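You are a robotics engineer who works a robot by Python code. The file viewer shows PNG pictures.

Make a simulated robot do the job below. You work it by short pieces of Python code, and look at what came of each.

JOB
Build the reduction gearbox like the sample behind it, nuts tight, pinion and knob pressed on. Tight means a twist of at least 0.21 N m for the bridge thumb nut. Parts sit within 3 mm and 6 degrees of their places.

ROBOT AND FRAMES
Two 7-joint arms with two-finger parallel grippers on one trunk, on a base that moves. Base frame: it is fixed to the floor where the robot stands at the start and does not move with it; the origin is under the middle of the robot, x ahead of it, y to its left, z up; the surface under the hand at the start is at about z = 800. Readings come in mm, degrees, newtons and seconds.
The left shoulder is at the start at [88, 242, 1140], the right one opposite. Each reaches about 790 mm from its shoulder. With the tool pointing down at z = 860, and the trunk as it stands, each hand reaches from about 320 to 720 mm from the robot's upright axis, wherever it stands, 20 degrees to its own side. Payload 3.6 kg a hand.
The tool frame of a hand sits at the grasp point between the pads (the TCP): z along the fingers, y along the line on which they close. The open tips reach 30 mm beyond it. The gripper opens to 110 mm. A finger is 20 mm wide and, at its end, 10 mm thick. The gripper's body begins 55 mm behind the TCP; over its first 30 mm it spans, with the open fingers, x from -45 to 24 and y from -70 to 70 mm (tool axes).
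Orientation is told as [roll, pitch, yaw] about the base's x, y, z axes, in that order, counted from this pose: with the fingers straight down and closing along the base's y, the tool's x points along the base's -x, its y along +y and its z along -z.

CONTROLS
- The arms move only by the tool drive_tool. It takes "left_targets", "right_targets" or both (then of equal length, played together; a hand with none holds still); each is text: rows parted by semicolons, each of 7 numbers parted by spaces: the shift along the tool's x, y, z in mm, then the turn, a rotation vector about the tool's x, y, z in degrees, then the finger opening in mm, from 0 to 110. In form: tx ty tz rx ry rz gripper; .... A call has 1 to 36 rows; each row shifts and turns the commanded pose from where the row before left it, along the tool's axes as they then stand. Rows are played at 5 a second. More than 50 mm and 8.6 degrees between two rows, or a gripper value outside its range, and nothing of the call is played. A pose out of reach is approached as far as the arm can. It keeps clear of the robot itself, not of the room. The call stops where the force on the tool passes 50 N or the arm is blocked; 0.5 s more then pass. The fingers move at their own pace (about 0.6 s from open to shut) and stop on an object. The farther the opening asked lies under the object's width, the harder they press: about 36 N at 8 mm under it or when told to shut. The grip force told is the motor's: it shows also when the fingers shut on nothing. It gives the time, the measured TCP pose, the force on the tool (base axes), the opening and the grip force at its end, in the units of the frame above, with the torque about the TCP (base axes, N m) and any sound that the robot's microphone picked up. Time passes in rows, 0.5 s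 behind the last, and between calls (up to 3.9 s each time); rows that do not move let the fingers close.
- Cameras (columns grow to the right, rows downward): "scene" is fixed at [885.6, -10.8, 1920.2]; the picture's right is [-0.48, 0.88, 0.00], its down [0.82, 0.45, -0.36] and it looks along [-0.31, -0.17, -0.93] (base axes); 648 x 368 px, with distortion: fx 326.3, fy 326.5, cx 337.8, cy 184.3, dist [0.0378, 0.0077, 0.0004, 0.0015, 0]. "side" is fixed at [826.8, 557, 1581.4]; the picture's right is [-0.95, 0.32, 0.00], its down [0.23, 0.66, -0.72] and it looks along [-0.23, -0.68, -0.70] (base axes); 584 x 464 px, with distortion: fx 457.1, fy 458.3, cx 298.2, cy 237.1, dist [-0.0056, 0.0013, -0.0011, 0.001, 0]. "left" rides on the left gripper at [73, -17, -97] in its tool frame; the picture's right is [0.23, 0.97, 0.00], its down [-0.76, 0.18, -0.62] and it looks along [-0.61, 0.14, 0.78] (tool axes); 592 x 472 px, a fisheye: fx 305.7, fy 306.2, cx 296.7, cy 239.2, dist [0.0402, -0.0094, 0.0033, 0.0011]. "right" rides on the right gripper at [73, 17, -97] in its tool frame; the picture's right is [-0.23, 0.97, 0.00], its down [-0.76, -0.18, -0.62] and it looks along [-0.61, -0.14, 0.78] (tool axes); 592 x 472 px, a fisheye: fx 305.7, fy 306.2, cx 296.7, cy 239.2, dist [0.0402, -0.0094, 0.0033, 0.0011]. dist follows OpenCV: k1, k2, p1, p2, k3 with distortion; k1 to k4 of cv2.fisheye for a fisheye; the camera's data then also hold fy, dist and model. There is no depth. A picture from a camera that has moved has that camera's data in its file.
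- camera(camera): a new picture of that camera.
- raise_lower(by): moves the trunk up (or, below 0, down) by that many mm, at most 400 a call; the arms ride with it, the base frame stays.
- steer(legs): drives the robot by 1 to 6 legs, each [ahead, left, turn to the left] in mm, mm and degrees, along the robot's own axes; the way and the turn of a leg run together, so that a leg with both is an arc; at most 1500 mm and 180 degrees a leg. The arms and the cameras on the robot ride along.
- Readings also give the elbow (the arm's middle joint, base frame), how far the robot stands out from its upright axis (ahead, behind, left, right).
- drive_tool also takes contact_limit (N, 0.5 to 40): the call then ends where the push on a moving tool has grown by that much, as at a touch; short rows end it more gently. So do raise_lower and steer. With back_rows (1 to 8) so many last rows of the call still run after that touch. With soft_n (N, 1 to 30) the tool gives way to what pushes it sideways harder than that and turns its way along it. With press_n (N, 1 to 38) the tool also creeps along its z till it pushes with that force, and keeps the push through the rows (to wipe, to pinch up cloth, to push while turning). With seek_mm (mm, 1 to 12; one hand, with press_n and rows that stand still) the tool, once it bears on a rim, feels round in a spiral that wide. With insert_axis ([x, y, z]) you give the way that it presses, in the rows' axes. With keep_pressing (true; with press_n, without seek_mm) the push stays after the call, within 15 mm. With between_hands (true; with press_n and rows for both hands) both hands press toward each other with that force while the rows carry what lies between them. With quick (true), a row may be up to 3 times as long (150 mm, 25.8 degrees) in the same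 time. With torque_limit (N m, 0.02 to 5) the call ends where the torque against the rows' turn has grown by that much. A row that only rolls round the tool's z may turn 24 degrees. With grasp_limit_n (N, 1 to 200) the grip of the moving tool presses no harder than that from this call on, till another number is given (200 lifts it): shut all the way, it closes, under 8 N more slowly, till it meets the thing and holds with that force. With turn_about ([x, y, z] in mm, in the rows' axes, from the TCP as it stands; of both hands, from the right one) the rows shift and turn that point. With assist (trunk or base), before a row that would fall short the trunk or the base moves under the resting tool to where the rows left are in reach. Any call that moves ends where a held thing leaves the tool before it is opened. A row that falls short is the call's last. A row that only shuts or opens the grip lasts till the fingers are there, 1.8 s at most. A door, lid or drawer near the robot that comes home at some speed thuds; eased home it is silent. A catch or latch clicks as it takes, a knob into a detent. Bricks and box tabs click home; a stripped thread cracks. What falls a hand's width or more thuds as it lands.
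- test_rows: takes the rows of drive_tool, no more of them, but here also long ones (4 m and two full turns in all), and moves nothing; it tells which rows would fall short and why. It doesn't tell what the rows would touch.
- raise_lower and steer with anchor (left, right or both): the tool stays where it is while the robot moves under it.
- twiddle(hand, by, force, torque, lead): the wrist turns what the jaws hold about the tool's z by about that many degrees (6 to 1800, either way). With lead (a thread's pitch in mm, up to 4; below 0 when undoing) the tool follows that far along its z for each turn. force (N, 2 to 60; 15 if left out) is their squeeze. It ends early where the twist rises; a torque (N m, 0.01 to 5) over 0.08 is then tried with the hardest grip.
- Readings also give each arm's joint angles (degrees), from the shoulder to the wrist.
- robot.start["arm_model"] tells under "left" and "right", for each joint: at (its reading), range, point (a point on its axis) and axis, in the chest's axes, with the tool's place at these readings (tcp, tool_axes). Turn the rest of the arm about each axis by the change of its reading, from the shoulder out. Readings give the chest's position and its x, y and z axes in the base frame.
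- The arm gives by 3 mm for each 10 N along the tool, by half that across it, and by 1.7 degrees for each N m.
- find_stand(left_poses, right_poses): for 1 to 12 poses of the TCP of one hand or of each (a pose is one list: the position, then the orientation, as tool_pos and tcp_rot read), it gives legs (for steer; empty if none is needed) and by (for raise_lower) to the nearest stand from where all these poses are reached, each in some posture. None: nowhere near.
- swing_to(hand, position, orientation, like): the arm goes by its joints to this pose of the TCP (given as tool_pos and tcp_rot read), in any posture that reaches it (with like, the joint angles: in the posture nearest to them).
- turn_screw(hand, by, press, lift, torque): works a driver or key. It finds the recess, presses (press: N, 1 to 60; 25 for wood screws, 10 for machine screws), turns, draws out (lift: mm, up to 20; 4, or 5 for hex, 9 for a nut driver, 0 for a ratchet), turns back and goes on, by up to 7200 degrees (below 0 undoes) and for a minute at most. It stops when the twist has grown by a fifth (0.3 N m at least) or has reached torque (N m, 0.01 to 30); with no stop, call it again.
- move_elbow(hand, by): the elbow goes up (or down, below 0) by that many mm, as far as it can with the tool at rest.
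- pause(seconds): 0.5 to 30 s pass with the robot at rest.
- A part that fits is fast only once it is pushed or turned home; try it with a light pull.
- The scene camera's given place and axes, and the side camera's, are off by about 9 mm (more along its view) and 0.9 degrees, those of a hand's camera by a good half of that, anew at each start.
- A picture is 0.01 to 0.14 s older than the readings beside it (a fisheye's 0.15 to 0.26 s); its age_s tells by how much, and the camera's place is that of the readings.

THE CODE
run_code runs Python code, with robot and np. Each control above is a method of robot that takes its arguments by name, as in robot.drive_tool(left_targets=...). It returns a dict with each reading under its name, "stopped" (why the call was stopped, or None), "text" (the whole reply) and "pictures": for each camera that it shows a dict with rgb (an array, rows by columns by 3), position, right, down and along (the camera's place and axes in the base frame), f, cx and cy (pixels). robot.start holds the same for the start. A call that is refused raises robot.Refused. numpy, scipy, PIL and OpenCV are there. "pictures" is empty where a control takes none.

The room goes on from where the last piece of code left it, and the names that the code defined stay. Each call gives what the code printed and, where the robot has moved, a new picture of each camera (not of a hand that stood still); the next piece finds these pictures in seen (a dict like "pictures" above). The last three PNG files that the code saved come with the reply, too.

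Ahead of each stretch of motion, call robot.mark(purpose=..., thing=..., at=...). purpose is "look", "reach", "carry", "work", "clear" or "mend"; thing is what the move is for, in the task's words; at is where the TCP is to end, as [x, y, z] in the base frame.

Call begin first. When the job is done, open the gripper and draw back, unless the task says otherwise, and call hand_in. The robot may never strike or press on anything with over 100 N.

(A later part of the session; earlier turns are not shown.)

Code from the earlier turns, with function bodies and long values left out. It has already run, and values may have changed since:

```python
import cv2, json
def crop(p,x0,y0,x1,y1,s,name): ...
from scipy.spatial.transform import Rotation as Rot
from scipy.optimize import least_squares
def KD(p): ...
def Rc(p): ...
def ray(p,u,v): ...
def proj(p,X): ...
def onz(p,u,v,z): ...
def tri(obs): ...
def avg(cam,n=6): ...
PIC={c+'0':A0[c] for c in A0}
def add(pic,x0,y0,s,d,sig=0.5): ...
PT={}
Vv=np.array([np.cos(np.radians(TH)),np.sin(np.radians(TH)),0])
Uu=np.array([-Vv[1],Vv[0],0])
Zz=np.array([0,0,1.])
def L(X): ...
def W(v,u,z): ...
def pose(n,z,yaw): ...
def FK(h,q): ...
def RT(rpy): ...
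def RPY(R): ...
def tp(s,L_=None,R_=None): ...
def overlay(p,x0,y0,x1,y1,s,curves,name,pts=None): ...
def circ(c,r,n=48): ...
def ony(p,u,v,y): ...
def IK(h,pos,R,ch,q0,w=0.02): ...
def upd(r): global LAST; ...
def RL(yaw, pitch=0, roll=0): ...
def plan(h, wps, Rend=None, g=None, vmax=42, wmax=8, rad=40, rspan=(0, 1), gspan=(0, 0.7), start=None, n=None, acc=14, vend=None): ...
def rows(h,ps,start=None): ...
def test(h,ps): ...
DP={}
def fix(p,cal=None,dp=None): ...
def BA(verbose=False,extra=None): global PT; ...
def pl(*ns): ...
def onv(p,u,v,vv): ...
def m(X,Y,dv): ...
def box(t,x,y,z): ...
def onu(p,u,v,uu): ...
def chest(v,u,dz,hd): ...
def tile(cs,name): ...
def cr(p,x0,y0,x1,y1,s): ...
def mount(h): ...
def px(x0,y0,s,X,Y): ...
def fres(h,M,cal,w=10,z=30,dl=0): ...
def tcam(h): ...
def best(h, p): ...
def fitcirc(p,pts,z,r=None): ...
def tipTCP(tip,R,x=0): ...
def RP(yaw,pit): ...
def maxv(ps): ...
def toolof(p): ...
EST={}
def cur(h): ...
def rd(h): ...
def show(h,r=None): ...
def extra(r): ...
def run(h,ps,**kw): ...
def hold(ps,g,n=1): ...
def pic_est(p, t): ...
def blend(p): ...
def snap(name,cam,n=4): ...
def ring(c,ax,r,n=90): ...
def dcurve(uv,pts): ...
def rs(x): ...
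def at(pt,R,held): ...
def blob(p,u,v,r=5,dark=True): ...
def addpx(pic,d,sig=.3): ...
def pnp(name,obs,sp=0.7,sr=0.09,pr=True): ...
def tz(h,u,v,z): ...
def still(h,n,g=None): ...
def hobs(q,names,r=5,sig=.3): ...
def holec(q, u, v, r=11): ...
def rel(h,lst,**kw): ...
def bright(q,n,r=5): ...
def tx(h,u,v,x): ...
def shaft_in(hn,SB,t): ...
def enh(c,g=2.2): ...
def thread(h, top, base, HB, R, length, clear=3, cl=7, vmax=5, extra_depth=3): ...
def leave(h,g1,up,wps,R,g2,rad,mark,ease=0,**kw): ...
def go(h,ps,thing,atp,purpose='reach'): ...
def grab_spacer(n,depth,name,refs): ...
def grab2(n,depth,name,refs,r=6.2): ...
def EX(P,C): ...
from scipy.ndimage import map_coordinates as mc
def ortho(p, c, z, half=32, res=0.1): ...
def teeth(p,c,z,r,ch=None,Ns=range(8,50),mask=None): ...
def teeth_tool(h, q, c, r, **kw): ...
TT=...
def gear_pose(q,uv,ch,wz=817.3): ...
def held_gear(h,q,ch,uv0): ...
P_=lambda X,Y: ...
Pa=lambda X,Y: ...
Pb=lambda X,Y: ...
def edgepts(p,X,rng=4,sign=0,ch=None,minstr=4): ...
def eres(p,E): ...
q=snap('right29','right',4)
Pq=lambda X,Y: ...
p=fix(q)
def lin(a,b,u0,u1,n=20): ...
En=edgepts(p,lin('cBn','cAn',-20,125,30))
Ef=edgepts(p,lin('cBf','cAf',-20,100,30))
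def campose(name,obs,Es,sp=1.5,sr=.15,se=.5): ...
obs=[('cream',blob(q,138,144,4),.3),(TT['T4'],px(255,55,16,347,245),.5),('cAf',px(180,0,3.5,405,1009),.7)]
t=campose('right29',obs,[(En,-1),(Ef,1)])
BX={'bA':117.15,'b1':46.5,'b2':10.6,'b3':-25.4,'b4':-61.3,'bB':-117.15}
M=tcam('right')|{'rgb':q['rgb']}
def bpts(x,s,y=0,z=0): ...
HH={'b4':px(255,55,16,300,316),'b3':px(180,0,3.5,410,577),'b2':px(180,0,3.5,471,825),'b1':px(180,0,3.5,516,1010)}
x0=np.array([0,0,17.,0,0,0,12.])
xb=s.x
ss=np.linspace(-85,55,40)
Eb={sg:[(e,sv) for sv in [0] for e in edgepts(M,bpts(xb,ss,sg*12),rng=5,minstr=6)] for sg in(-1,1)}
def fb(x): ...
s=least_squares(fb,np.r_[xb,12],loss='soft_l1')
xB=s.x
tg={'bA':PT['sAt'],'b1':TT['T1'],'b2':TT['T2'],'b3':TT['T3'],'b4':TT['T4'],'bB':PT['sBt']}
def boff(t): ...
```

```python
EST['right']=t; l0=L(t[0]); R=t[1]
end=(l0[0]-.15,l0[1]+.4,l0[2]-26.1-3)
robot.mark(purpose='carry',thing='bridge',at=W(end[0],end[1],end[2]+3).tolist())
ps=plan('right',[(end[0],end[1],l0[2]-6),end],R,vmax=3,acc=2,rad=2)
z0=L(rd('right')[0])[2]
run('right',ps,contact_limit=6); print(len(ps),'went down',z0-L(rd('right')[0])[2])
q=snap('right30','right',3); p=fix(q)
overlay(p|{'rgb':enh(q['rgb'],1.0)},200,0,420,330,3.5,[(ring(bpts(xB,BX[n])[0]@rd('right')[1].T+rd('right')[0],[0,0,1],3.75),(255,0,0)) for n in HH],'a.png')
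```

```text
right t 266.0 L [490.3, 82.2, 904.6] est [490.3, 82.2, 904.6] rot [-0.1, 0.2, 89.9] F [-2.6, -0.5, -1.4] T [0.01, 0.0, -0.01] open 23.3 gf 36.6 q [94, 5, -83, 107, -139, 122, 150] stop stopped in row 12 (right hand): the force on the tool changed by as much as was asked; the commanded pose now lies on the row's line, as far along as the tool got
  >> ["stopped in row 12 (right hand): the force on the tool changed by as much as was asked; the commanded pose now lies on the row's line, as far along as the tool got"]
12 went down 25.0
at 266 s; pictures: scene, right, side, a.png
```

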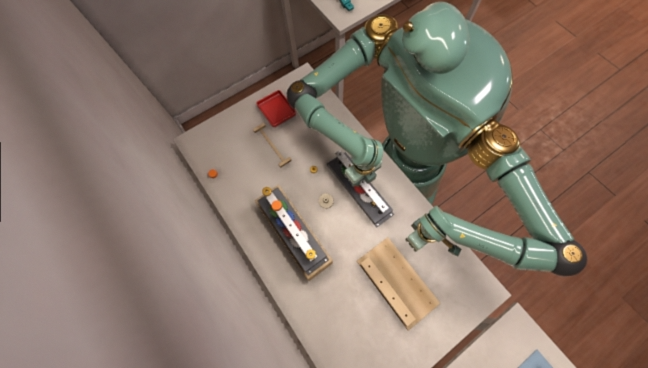

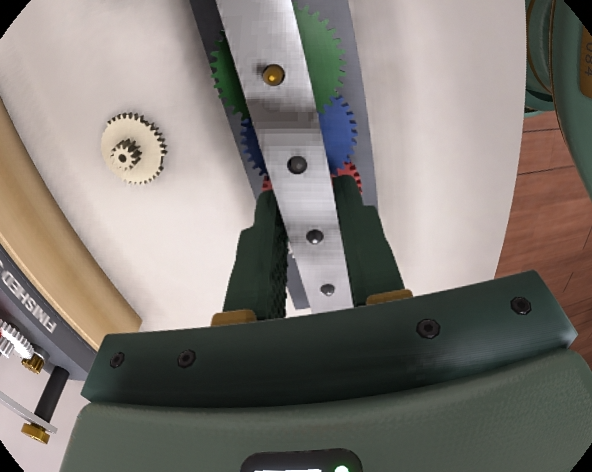

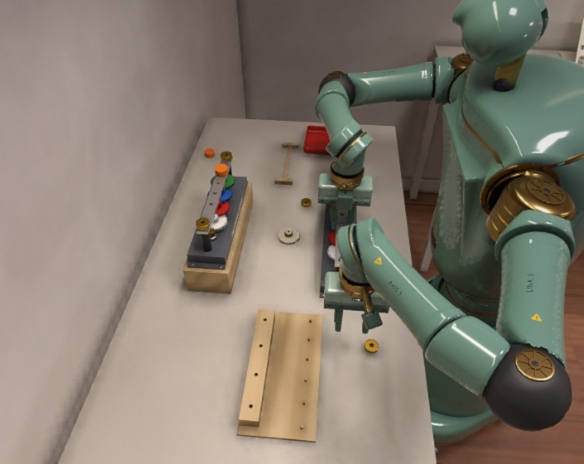

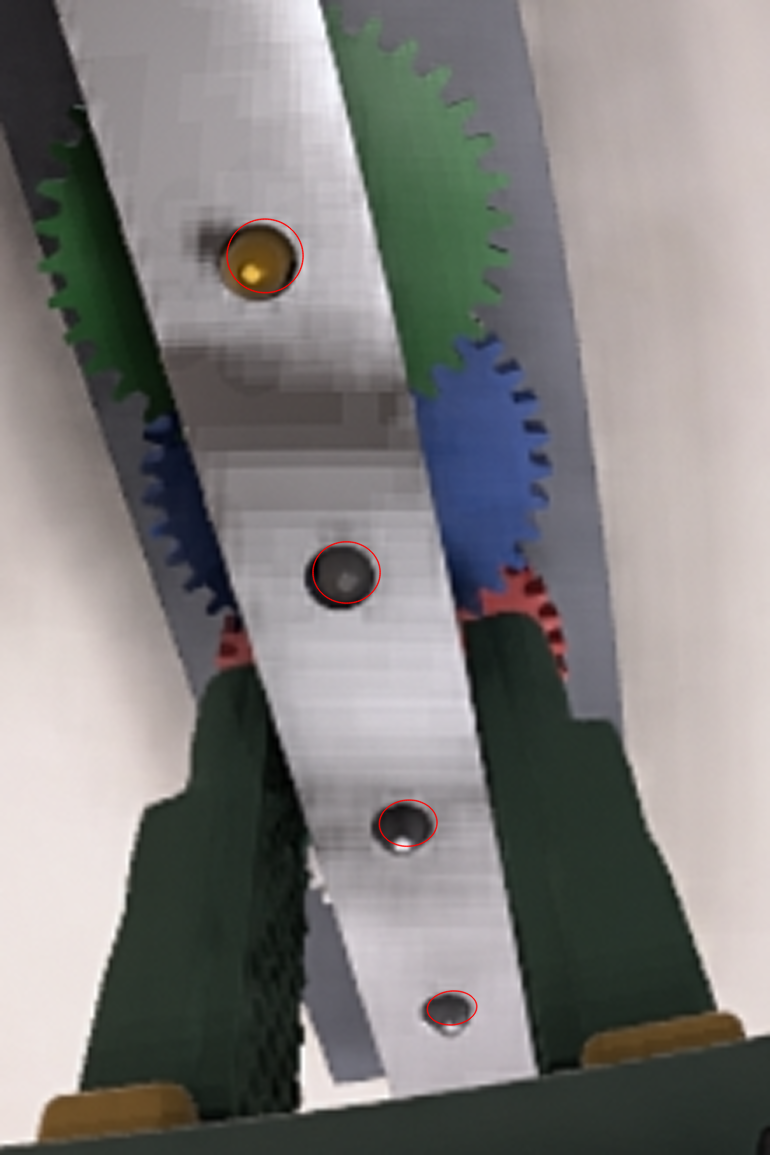

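```python
from PIL import Image
def cc(q,u,v,r,s): 
    a=q['rgb'][max(0,v-r):v+r,max(0,u-r):u+r]; return cv2.resize(a,None,fx=s,fy=s,interpolation=cv2.INTER_CUBIC)
A=np.hstack([cc(PIC['right25'],126,68,30,8),cc(PIC['left55'],224,138,30,8)]); B=np.hstack([cc(PIC['right30'],36,425,30,8),cc(PIC['left55'],552,435,30,8)])
Image.fromarray(np.vstack([A,B])).save('a.png')
s_=snap('side9','side',4); Image.fromarray(np.hstack([cc(s_,371,346,16,14),cc(s_,306,203,16,14),cc(s_,203,226,16,14)])).save('b.png')
print(list(PIC)[-60:])
```

```text
['left15', 'left16', 'left17', 'left18', 'left19', 'left20', 'left21', 'left22', 'left23', 'left24', 'left25', 'left26', 'left27', 'left28', 'left29', 'left30', 'left31', 'left32', 'left33', 'left34', 'left35', 'left36', 'left37', 'left38', 'left39', 'left40', 'left41', 'left42', 'left43', 'left44', 'left45', 'left46', 'left47', 'left48', 'left49', 'right13', 'right14', 'right15', 'right16', 'right17', 'right18', 'right19', 'right20', 'right21', 'left50', 'left51', 'left52', 'left53', 'left54', 'left55', 'right22', 'right23', 'right24', 'right25', 'right26', 'right27', 'right28', 'right29', 'right30', 'side9']
at 266 s; pictures: a.png, b.png
```

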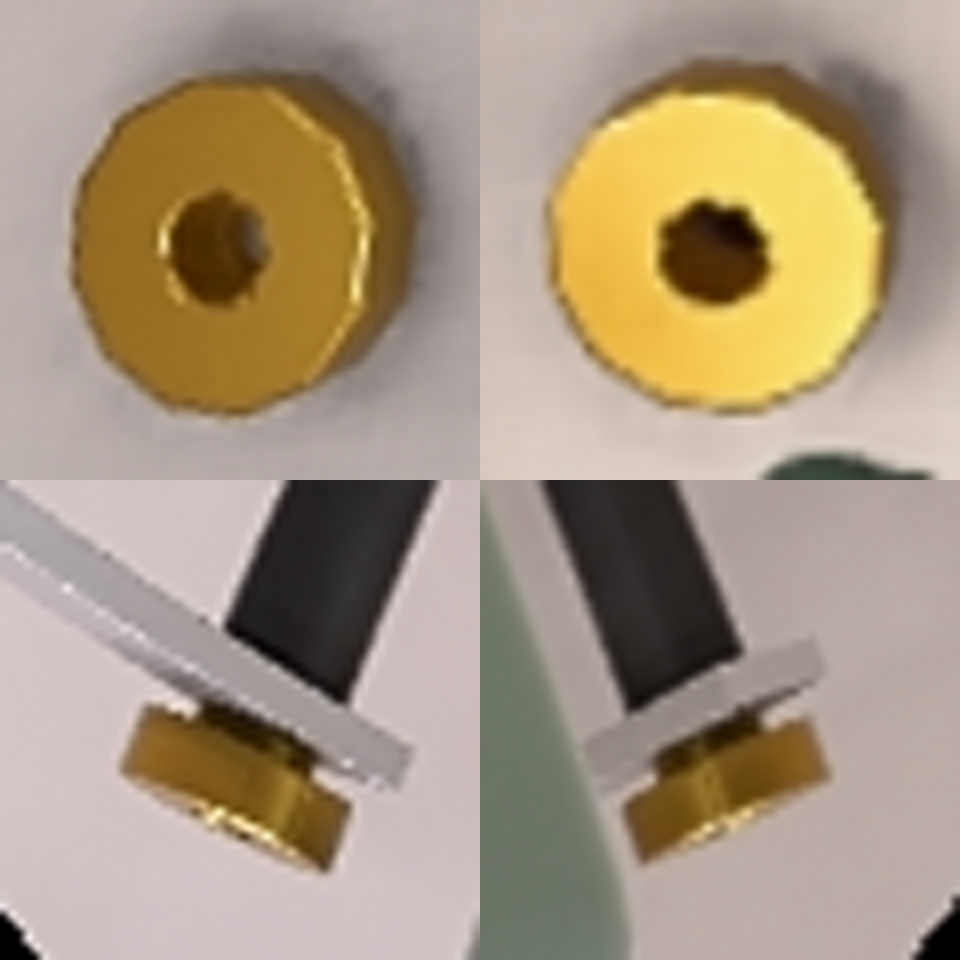

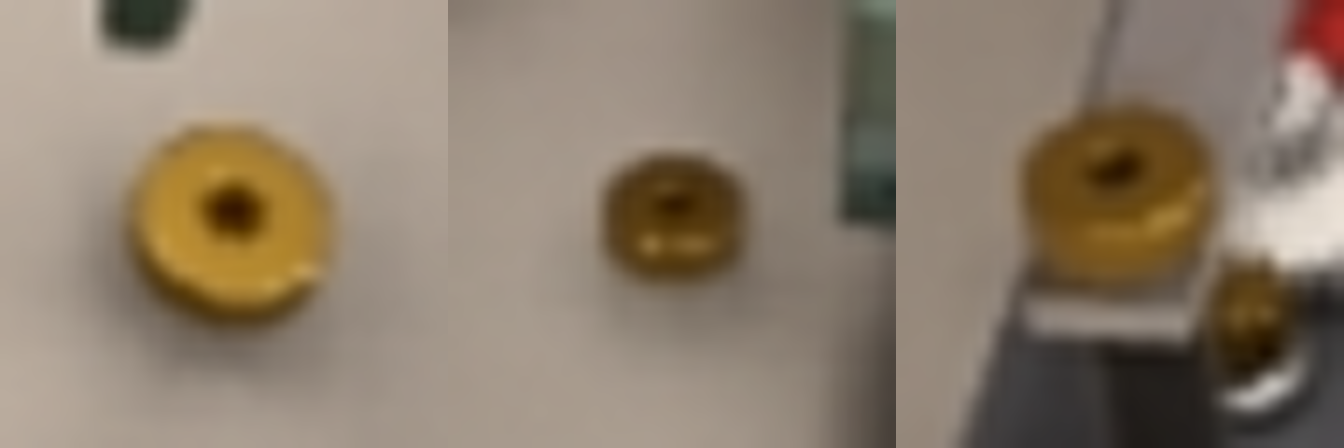

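```python
n1=L(PT['nut1']); print(n1)
ps=leave('right',36,48,[(575,-55,950),(n1[0],n1[1],915),(n1[0],n1[1],866)],RL(180),42,[16,40,20],['bridge'],rspan=(.17,.85))
print(len(ps)); test('right',ps)
run('right',ps)
q=snap('right31','right',4); p=fix(q)
overlay(p|{'rgb':enh(q['rgb'],1.0)},100,0,500,330,3,[(ring(PT['nut1'],[0,0,1],13),(255,0,0))],'a.png')
```

```text
[581.3 -74.6 810.2]
18
18 rows: every row is in reach
right t 270.2 L [581.6, -75.3, 865.8] est [581.3, -74.6, 866.0] rot [0.2, -0.2, 179.6] F [-0.6, 0.3, 1.2] T [0.0, -0.01, -0.01] open 41.8 gf 0.0 q [102, 32, -97, 109, -124, 100, 47] stop None
at 270 s; pictures: scene, right, side, a.png
```

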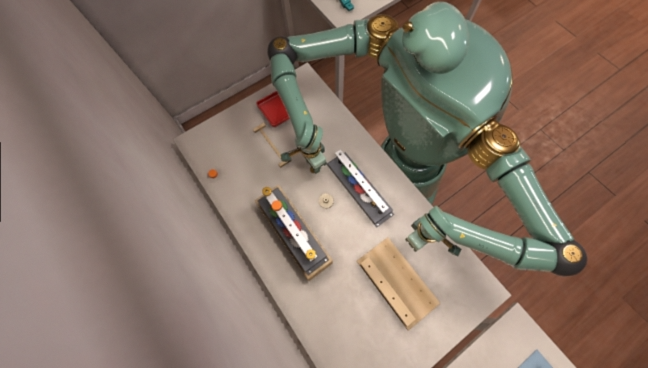

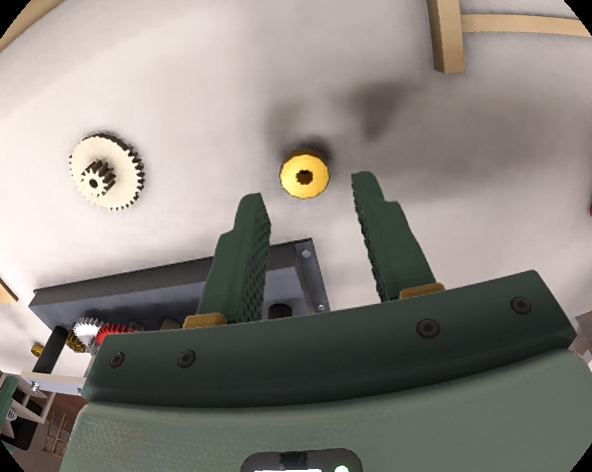

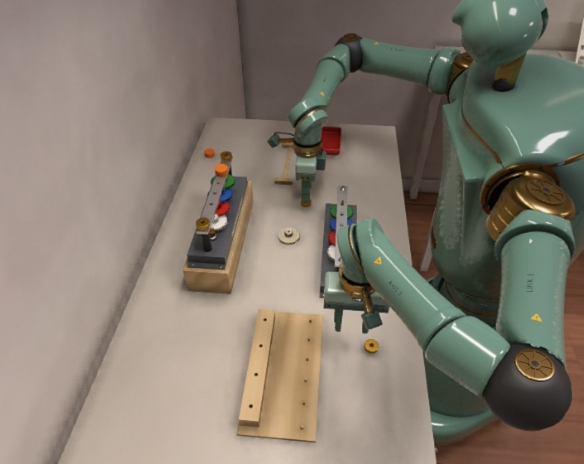

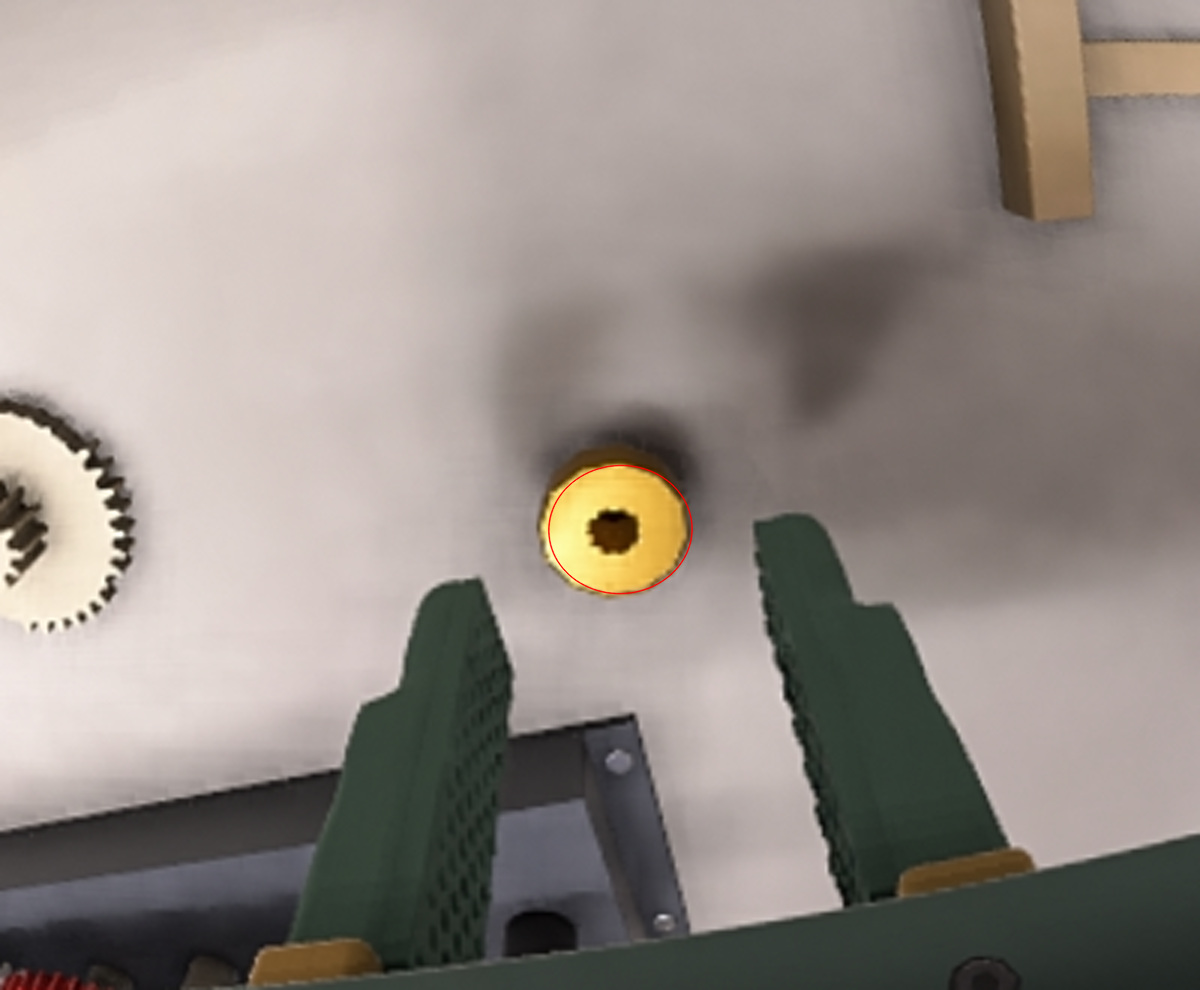

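```python
def outline(p,c,z,r0,ch,n=180,rng=2.5,mask=None):
    g=p['rgb'].astype(np.float32)@np.array(ch,np.float32); a=np.linspace(0,2*np.pi,n,endpoint=False); rr=np.linspace(r0-rng,r0+rng,101); out=[]
    for an in a:
        if mask is not None and not mask(np.degrees(an)): continue
        uv=proj(p,np.outer(c[0]+rr*np.cos(an),Vv)+np.outer(c[1]+rr*np.sin(an),Uu)+z*Zz); pr=mc(g,[uv[:,1],uv[:,0]],order=3,prefilter=False)
        d=-np.gradient(pr); k=np.argmax(d); w=np.clip(d-.5*d[k],0,None)*(np.abs(rr-rr[k])<1); out.append((an,(w*rr).sum()/w.sum()))
    return np.array(out)
def polyfit(o,N=12):
    a,r=o[:,0],o[:,1]; A=np.c_[np.ones_like(a),np.cos(a),np.sin(a),np.cos(N*a),np.sin(N*a)]; x=np.linalg.lstsq(A,r,rcond=None)[0]
    return np.round(x[:3],2).tolist(),'corner phase',round(np.degrees(np.arctan2(x[4],x[3]))/N%(360/N),1),'amp',round(np.hypot(x[3],x[4]),2)
uvn=holec(q,304.5,177,12); print(uvn)
obs=[('cream',blob(q,93.5,183,4),.3),('nut1',uvn,.4),('cBf',px(100,0,3,585,800),.7)]
t=pnp('right31',obs,sp=1.2,sr=.12); p=fix(q); print(L(t[0]),Rot.from_matrix(RL(180).T@t[1]).as_rotvec(degrees=True))
cn=L(onz(p,*uvn,810.2)); print(cn)
print(polyfit(outline(p,cn,810.2,13,[1,1,-1.2])))
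crop(q,275,140,335,205,14,'a.png')
```

```text
(304.0738220214844, 176.6927490234375)
pnp [0.16, -1.05, 0.91] [-0.01, 0.0, 0.05] res [[-0.0, -0.0], [0.4, -0.1], [-1.0, 0.3]]
[581.9 -76.1 866.8] [-0.2 -0.2  0.4]
[581.3 -74.5 810.2]
([13.07, 0.04, -0.05], 'corner phase', np.float64(12.4), 'amp', np.float64(0.19))
at 270 s; pictures: a.png
```

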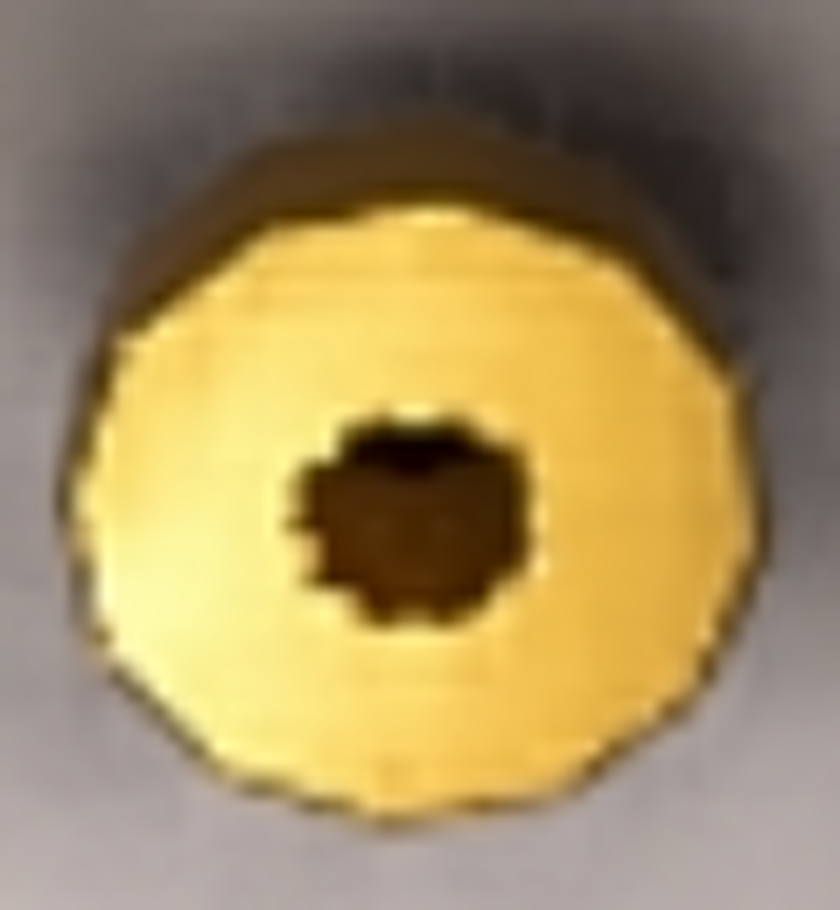

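```python
EST['right']=t
ps=plan('right',[(cn[0],cn[1],850),(cn[0],cn[1],832.3)],RL(177.4),g=36,vmax=12,acc=5,rad=8,rspan=(0,.6)); ps+=hold(ps,0)
go('right',ps,'bridge thumb nut',(cn[0],cn[1],832.3))
q=snap('right32','right',4)
uv0=proj(tcam('right'),np.array([0,0,22.1]))[0]; uv=holec(q,*uv0,14); print(uv0,uv,[np.round(tz('right',*uv,z),2).tolist() for z in(21,22,23)])
overlay(tcam('right')|{'rgb':enh(q['rgb'],1.1)},250,140,370,260,8,[(ring(np.array([0,0,22.1]),[0,0,1],13.2),(255,0,0))],'a.png')
```

```text
right t 272.3 L [581.1, -73.1, 832.1] est [581.3, -74.5, 832.3] rot [-0.2, 0.3, 177.9] F [-0.2, 0.8, 0.0] T [-0.04, 0.01, -0.01] open 26.9 gf 35.8 q [98, 32, -98, 108, -127, 96, 50] stop None
[309.1 209.1] (309.5576477050781, 211.60159301757812) [[-0.68, 0.05, 21.0], [-1.31, -0.05, 22.0], [-1.95, -0.15, 23.0]]
at 272 s; pictures: scene, right, side, a.png
```

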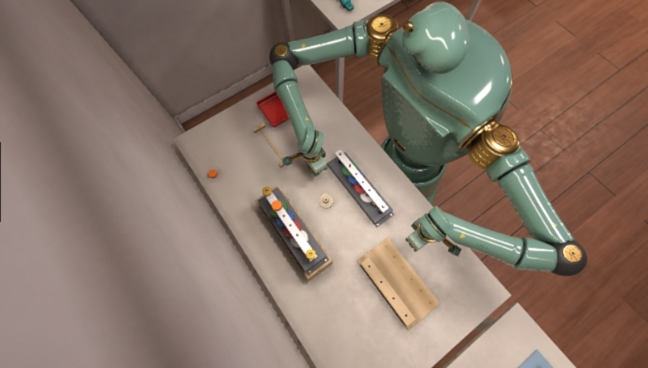

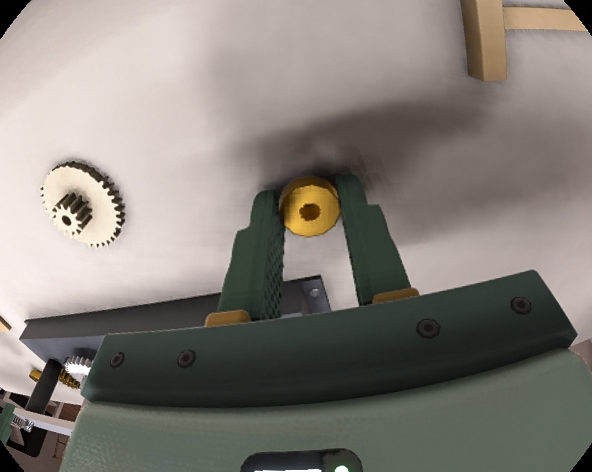

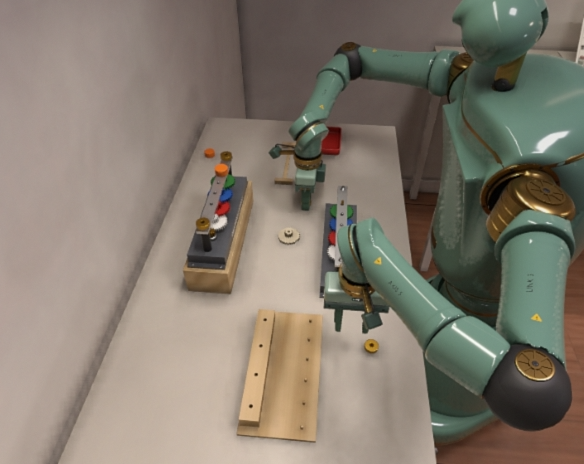

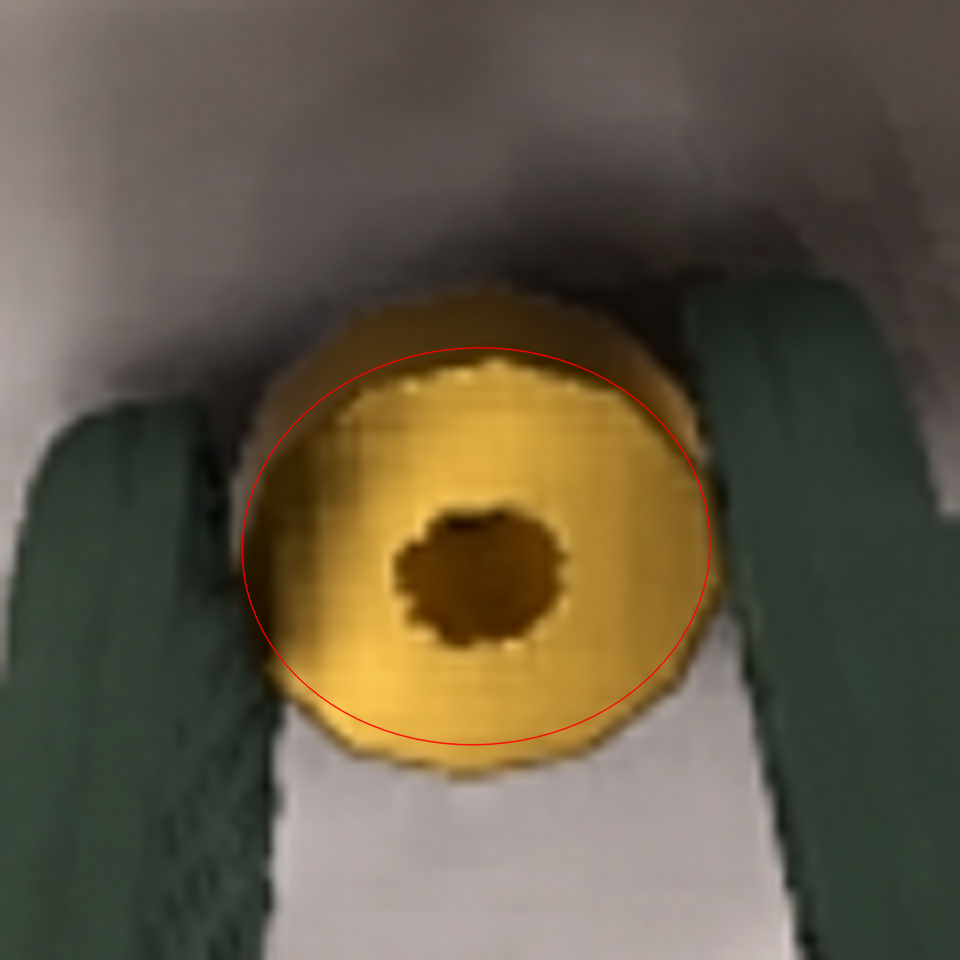

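```python
NB=np.array([-0.9,0,32.4]); R=RL(180); sB=L(PT['sBt'])
tg=at(sB+[0,0,15],R,NB)
ps=plan('right',[(581.3,-74.5,955),(tg[0],tg[1],962),tuple(tg)],R,rad=[55,16],vmax=34,acc=12)
test('right',ps)
go('right',ps,'bridge thumb nut',tuple(tg),'carry')
q=snap('right33','right',4); p=fix(q)
overlay(p|{'rgb':enh(q['rgb'],1.1)},60,40,420,320,3,[(ring(PT[n],[0,0,1],3.5),(255,0,0)) for n in ['cream','cBf','cBn','sBt']]+[(ring(TT['T4'],[0,0,1],2.5),(255,0,0))],'a.png')
```

```text
9 rows: every row is in reach
right t 274.6 L [489.9, -34.8, 941.9] est [490.8, -36.0, 943.0] rot [0.1, 0.3, 180.2] F [-0.0, 0.8, -0.3] T [-0.02, 0.04, 0.01] open 26.9 gf 36.4 q [109, 28, -90, 125, -120, 109, 62] stop None
at 275 s; pictures: scene, right, side, a.png
```

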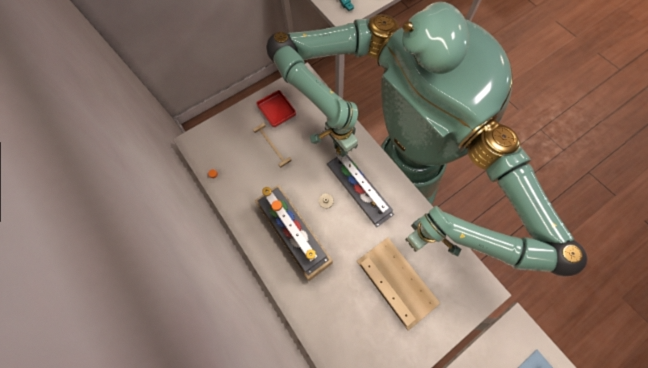

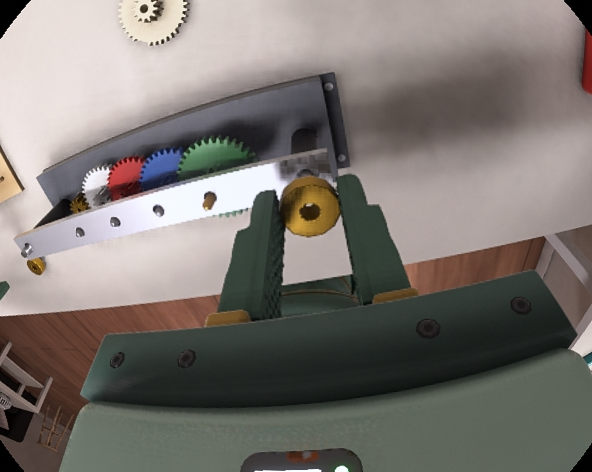

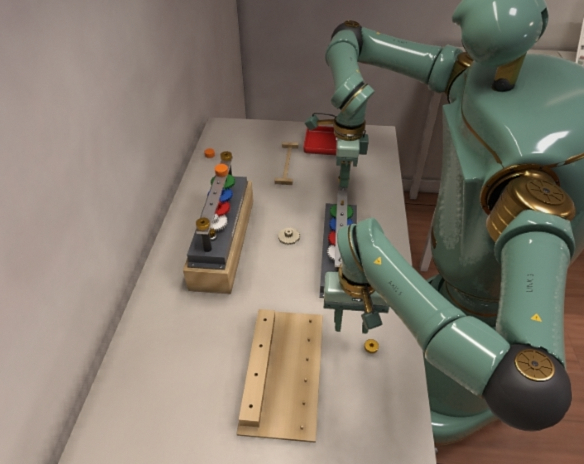

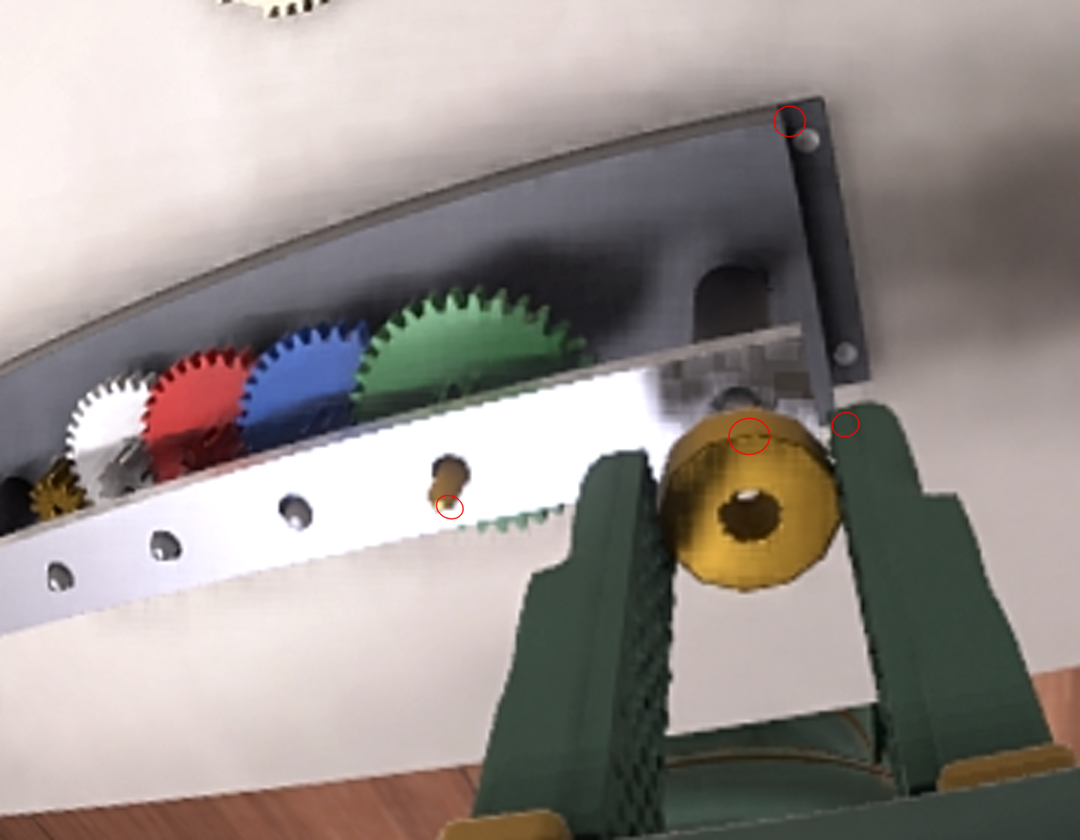

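```python
overlay(p|{'rgb':enh(q['rgb'],1.1)},270,60,370,200,8,[],'a.png')
overlay(p|{'rgb':enh(q['rgb'],1.0)},0,150,240,290,5,[(ring(PT[n],[0,0,1],3.5),(255,0,0)) for n in ['cAf','sAt']],'b.png')
print(blob(q,144,9,4),proj(p,PT['cream']))
```

```text
(np.float64(143.56337171586114), np.float64(8.348983673910691)) [[146.1   7.9]]
at 275 s; pictures: a.png, b.png
```

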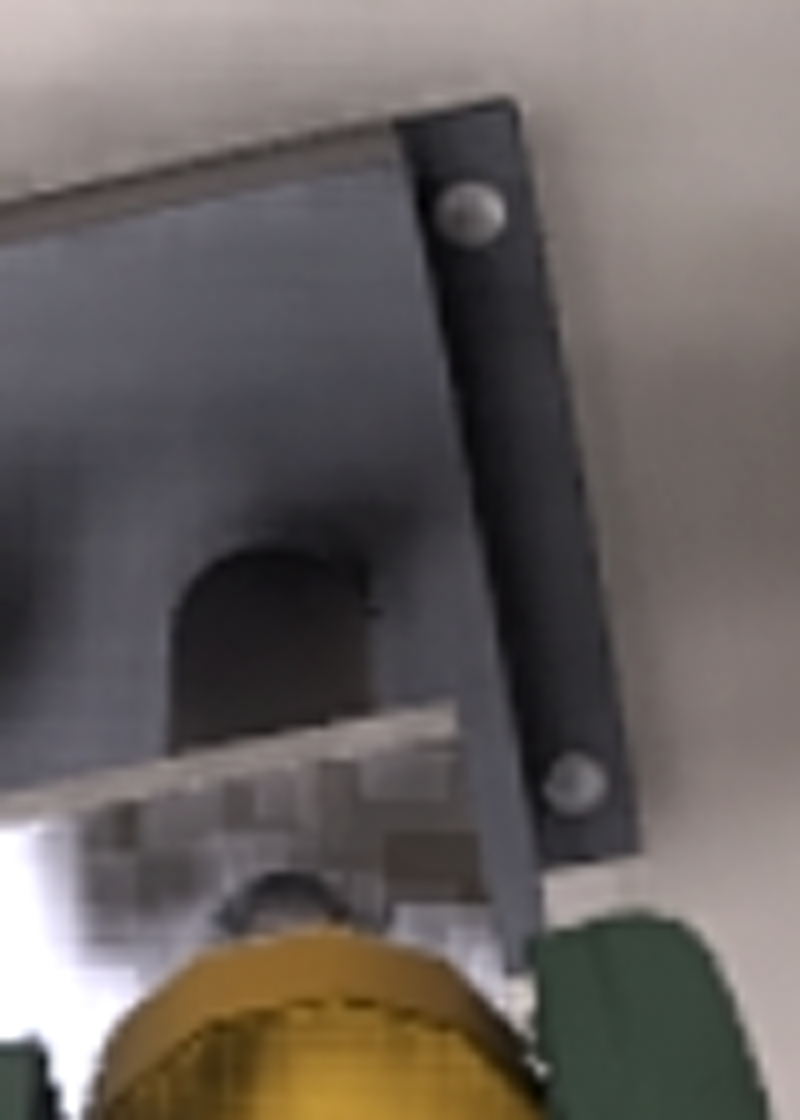

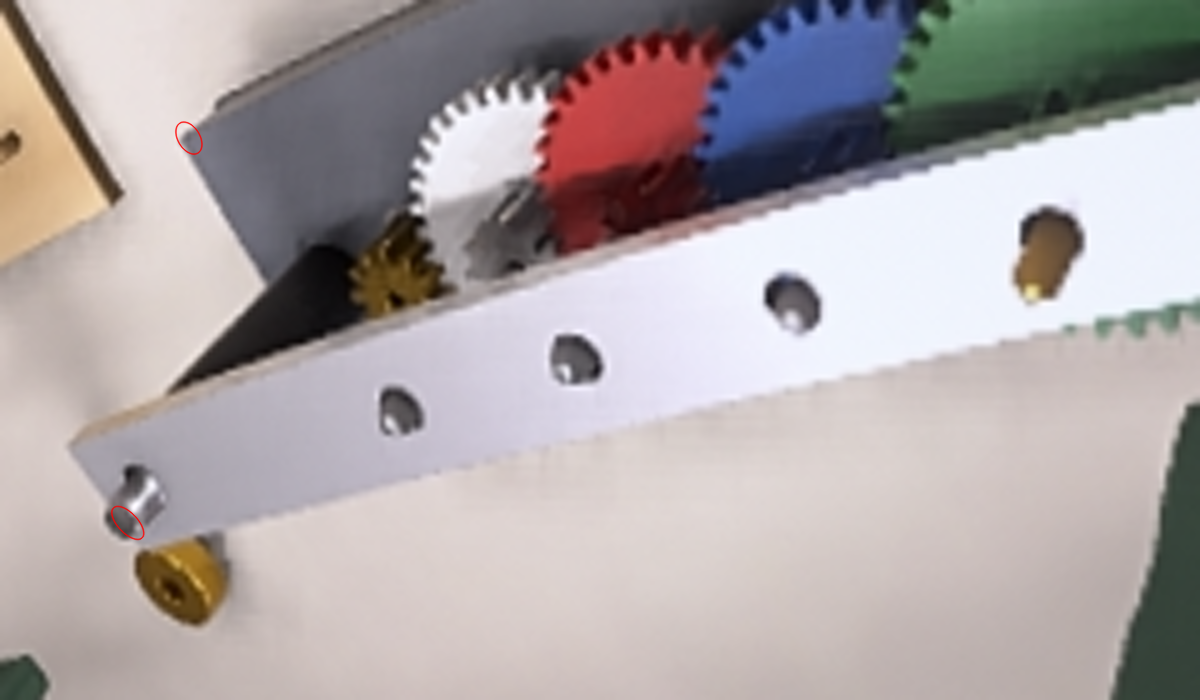

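```python
def trix(lst):
    f=lambda X:np.concatenate([proj(fix(PIC[n]),X)[0]-np.array(uv) for n,uv in lst])
    s=least_squares(f,onz(fix(PIC[lst[0][0]]),*lst[0][1],810)); print(np.round(L(s.x),2).tolist(),np.round(s.fun,1).tolist()); return s.x
PT['scBf']=trix([('right24',px(130,0,5,519,213)),('right26',px(230,35,7,217,248)),('right31',px(100,0,3,618,762))])
PT['scBn']=trix([('right24',px(130,0,5,909,90)),('right26',px(230,35,7,744,131)),('right31',px(100,0,3,664,922))])
Pa=lambda X,Y:px(270,60,8,X,Y); Pb=lambda X,Y:px(0,150,5,X,Y)
obs=[('cream',blob(q,144,9,4),.3),('scBf',Pa(470,213),.4),('scBn',Pa(576,782),.4),('cBf',Pa(404,157),.5),('cAf',Pb(181,140),.5),('sAt',Pb(124,522),.5),('nut2',Pb(172,589),.5)]
t=pnp('right33',obs,sp=1.5,sr=.15); p=fix(q); print(L(t[0]),Rot.from_matrix(RL(180).T@t[1]).as_rotvec(degrees=True),L(t[0]+t[1]@NB))
print('T4',L(onz(p,*Pb(1031,292),898.3)),'b4',L(onz(p,*Pb(1051,238),886.3)),'b3',L(onz(p,*Pb(793,302),886.3)),'b1',L(onz(p,*Pb(401,409),886.3)))
overlay(p|{'rgb':enh(q['rgb'],1.1)},270,130,360,250,8,[(ring(PT['sBt']-[0,0,9.4],[0,0,1],4.75),(255,0,0)),(ring(PT['sBt'],[0,0,1],3.5),(255,0,0)),(ring(t[0]+t[1]@np.array([-.9,0,21.3]),[0,0,1],13.5),(0,255,0)),(ring(t[0]+t[1]@np.array([-.9,0,32.3]),[0,0,1],4.3),(0,255,255))],'a.png')
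```

```text
[520.18, -62.2, 802.0] [0.2, -0.0, -0.1, 0.5, 0.4, -0.1]
[460.12, -61.93, 801.22] [0.3, -0.2, -0.2, 0.6, 0.4, -0.1]
pnp [-0.36, -1.46, 0.35] [-0.03, 0.08, 0.1] res [[0.1, -0.0], [0.4, -0.2], [-0.2, -0.0], [-0.3, 0.4], [0.1, -0.2], [-0.7, 0.1], [0.6, 0.1]]
[489.7 -36.9 942. ] [-0.1  0.2 -0.2] [488.9 -37.  909.6]
T4 [490.   19.7 898.3] b4 [490.1  20.4 886.3] b3 [490.1  56.5 886.3] b1 [490.5 129.  886.3]
at 275 s; pictures: a.png
```

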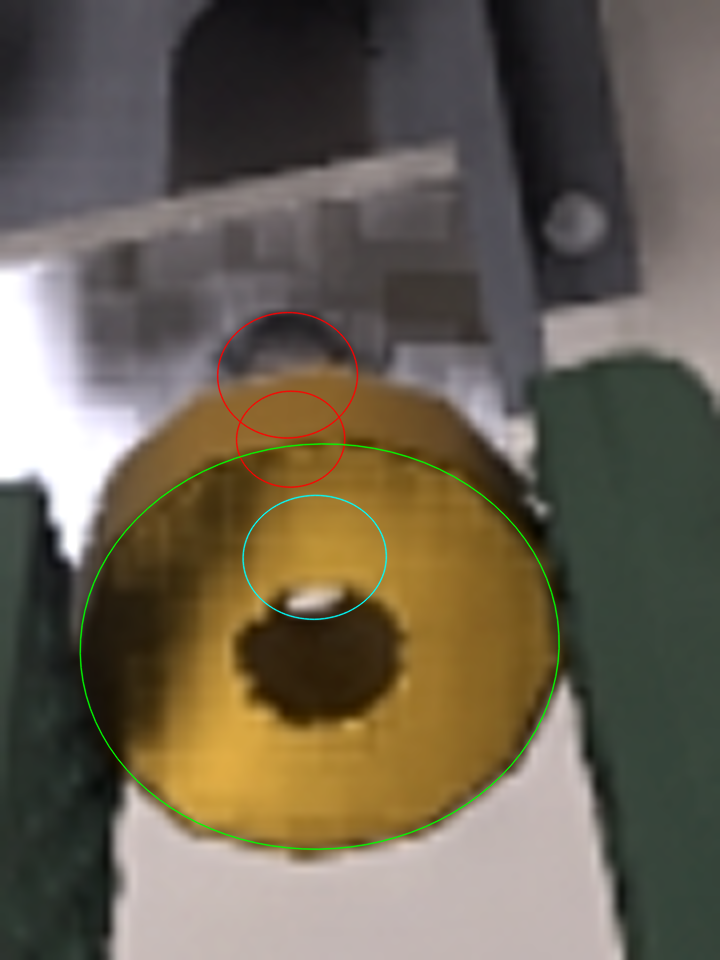

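```python
EST['right']=t; R=RL(180)
robot.mark(purpose='carry',thing='bridge thumb nut',at=W(*at(sB-[0,0,2],R,NB)).tolist())
zr0=L(rd('right')[0])[2]; zt0=L(t[0])[2]
ps=plan('right',[at(sB+[0,0,5],R,NB),at(sB-[0,0,8],R,NB)],R,vmax=3,acc=2,rad=2,rspan=(0,.3))
run('right',ps,contact_limit=4); print(len(ps),'nut bottom z',zt0+L(rd('right')[0])[2]-zr0-32.4)
q=snap('right34','right',4); p=fix(q)
overlay(p|{'rgb':enh(q['rgb'],1.1)},250,60,380,250,6,[(ring(PT[n],[0,0,1],3),(255,0,0)) for n in ['scBf','scBn']],'a.png')
```

```text
right t 276.3 L [489.3, -35.2, 930.9] est [489.3, -35.2, 930.9] rot [-0.3, 0.4, 180.3] F [0.2, -0.8, 1.3] T [-0.03, -0.03, 0.03] open 26.9 gf 35.7 q [107, 28, -91, 125, -121, 108, 63] stop stopped in row 6 (right hand): the force on the tool changed by as much as was asked; the commanded pose now lies on the row's line, as far along as the tool got
  >> ["stopped in row 6 (right hand): the force on the tool changed by as much as was asked; the commanded pose now lies on the row's line, as far along as the tool got"]
9 nut bottom z 898.6006711948787
at 276 s; pictures: scene, right, side, a.png
```

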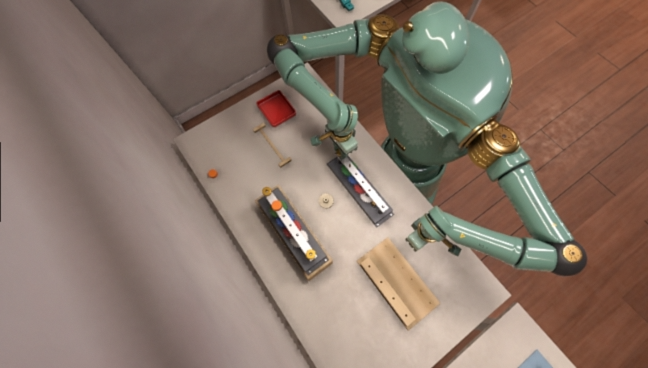

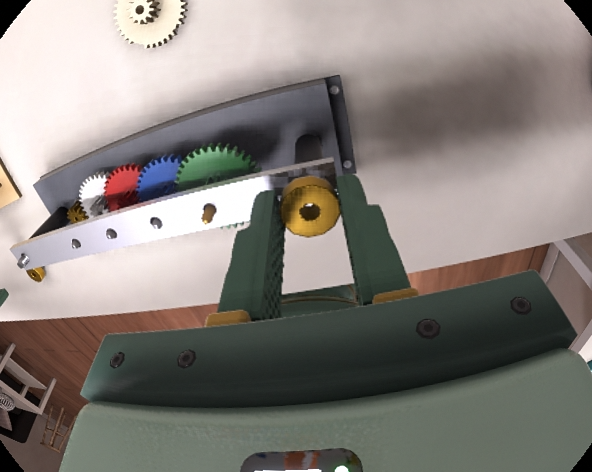

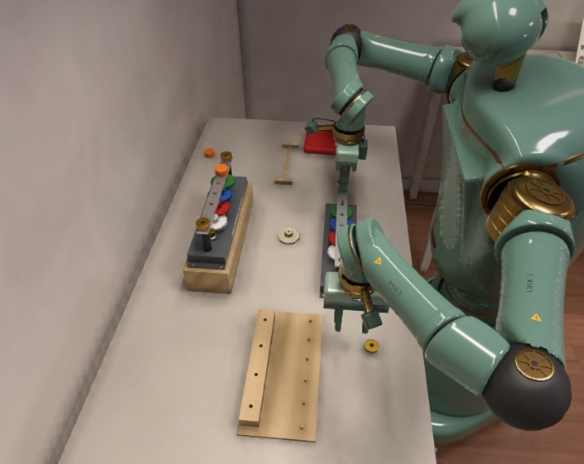

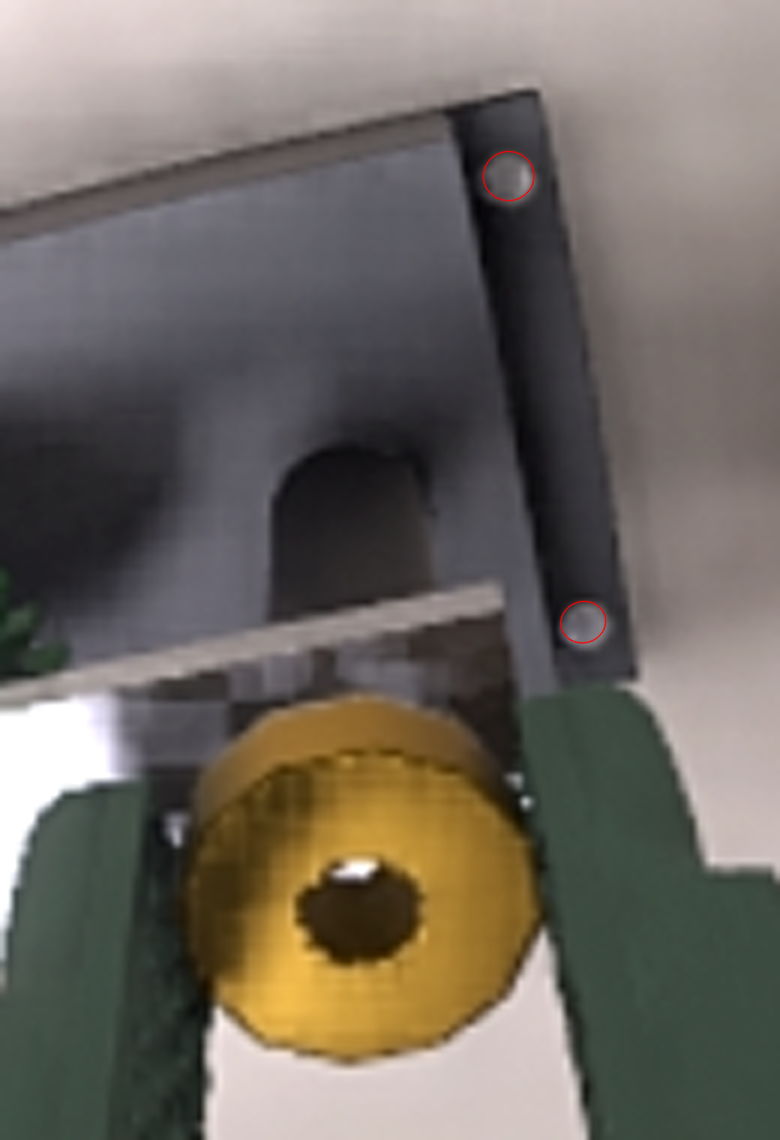

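```python
def lm(q,spec):
    p=fix(q); o=[]
    for n,(r,dark,sg) in spec.items(): o.append((n,blob(q,*proj(p,PT[n])[0],r,dark),sg))
    return o
obs=lm(q,{'cream':(4,True,.3),'scBf':(6,False,.6),'scBn':(5,False,.6)}); print(obs)
overlay(p|{'rgb':enh(q['rgb'],1.0)},0,150,240,290,5,[(ring(PT[n],[0,0,1],3.5),(255,0,0)) for n in ['cAf','sAt','nut2']]+[(ring(W(490,19.7,898.3),[0,0,1],1),(255,0,0))],'b.png')
Pa=lambda X,Y:px(250,60,6,X,Y)
obs=[obs[0],('scBf',Pa(506,180),.4),('scBn',Pa(582,625),.4),('cBf',Pa(452,141),.5)]
t=pnp('right34',obs,sp=1.5,sr=.15); p=fix(q); print(L(t[0]),Rot.from_matrix(RL(180).T@t[1]).as_rotvec(degrees=True),L(t[0]+t[1]@NB),sB)
```

```text
[('cream', (np.float64(139.33643705904197), np.float64(9.473458967694022)), 0.3), ('scBf', (np.float64(335.4949574402337), np.float64(89.2924684664438)), 0.6), ('scBn', (np.float64(347.5389529999558), np.float64(164.17455896007434)), 0.6)]
pnp [0.8, -0.35, 0.0] [0.0, -0.14, 0.37] res [[0.1, -0.3], [-0.2, 0.2], [0.1, 0.1], [-0.3, 0.3]]
[490.8 -35.1 930.3] [0.1 0.3 0.1] [490.1 -35.  897.9] [489.9 -36.  895.6]
at 276 s; pictures: b.png
```

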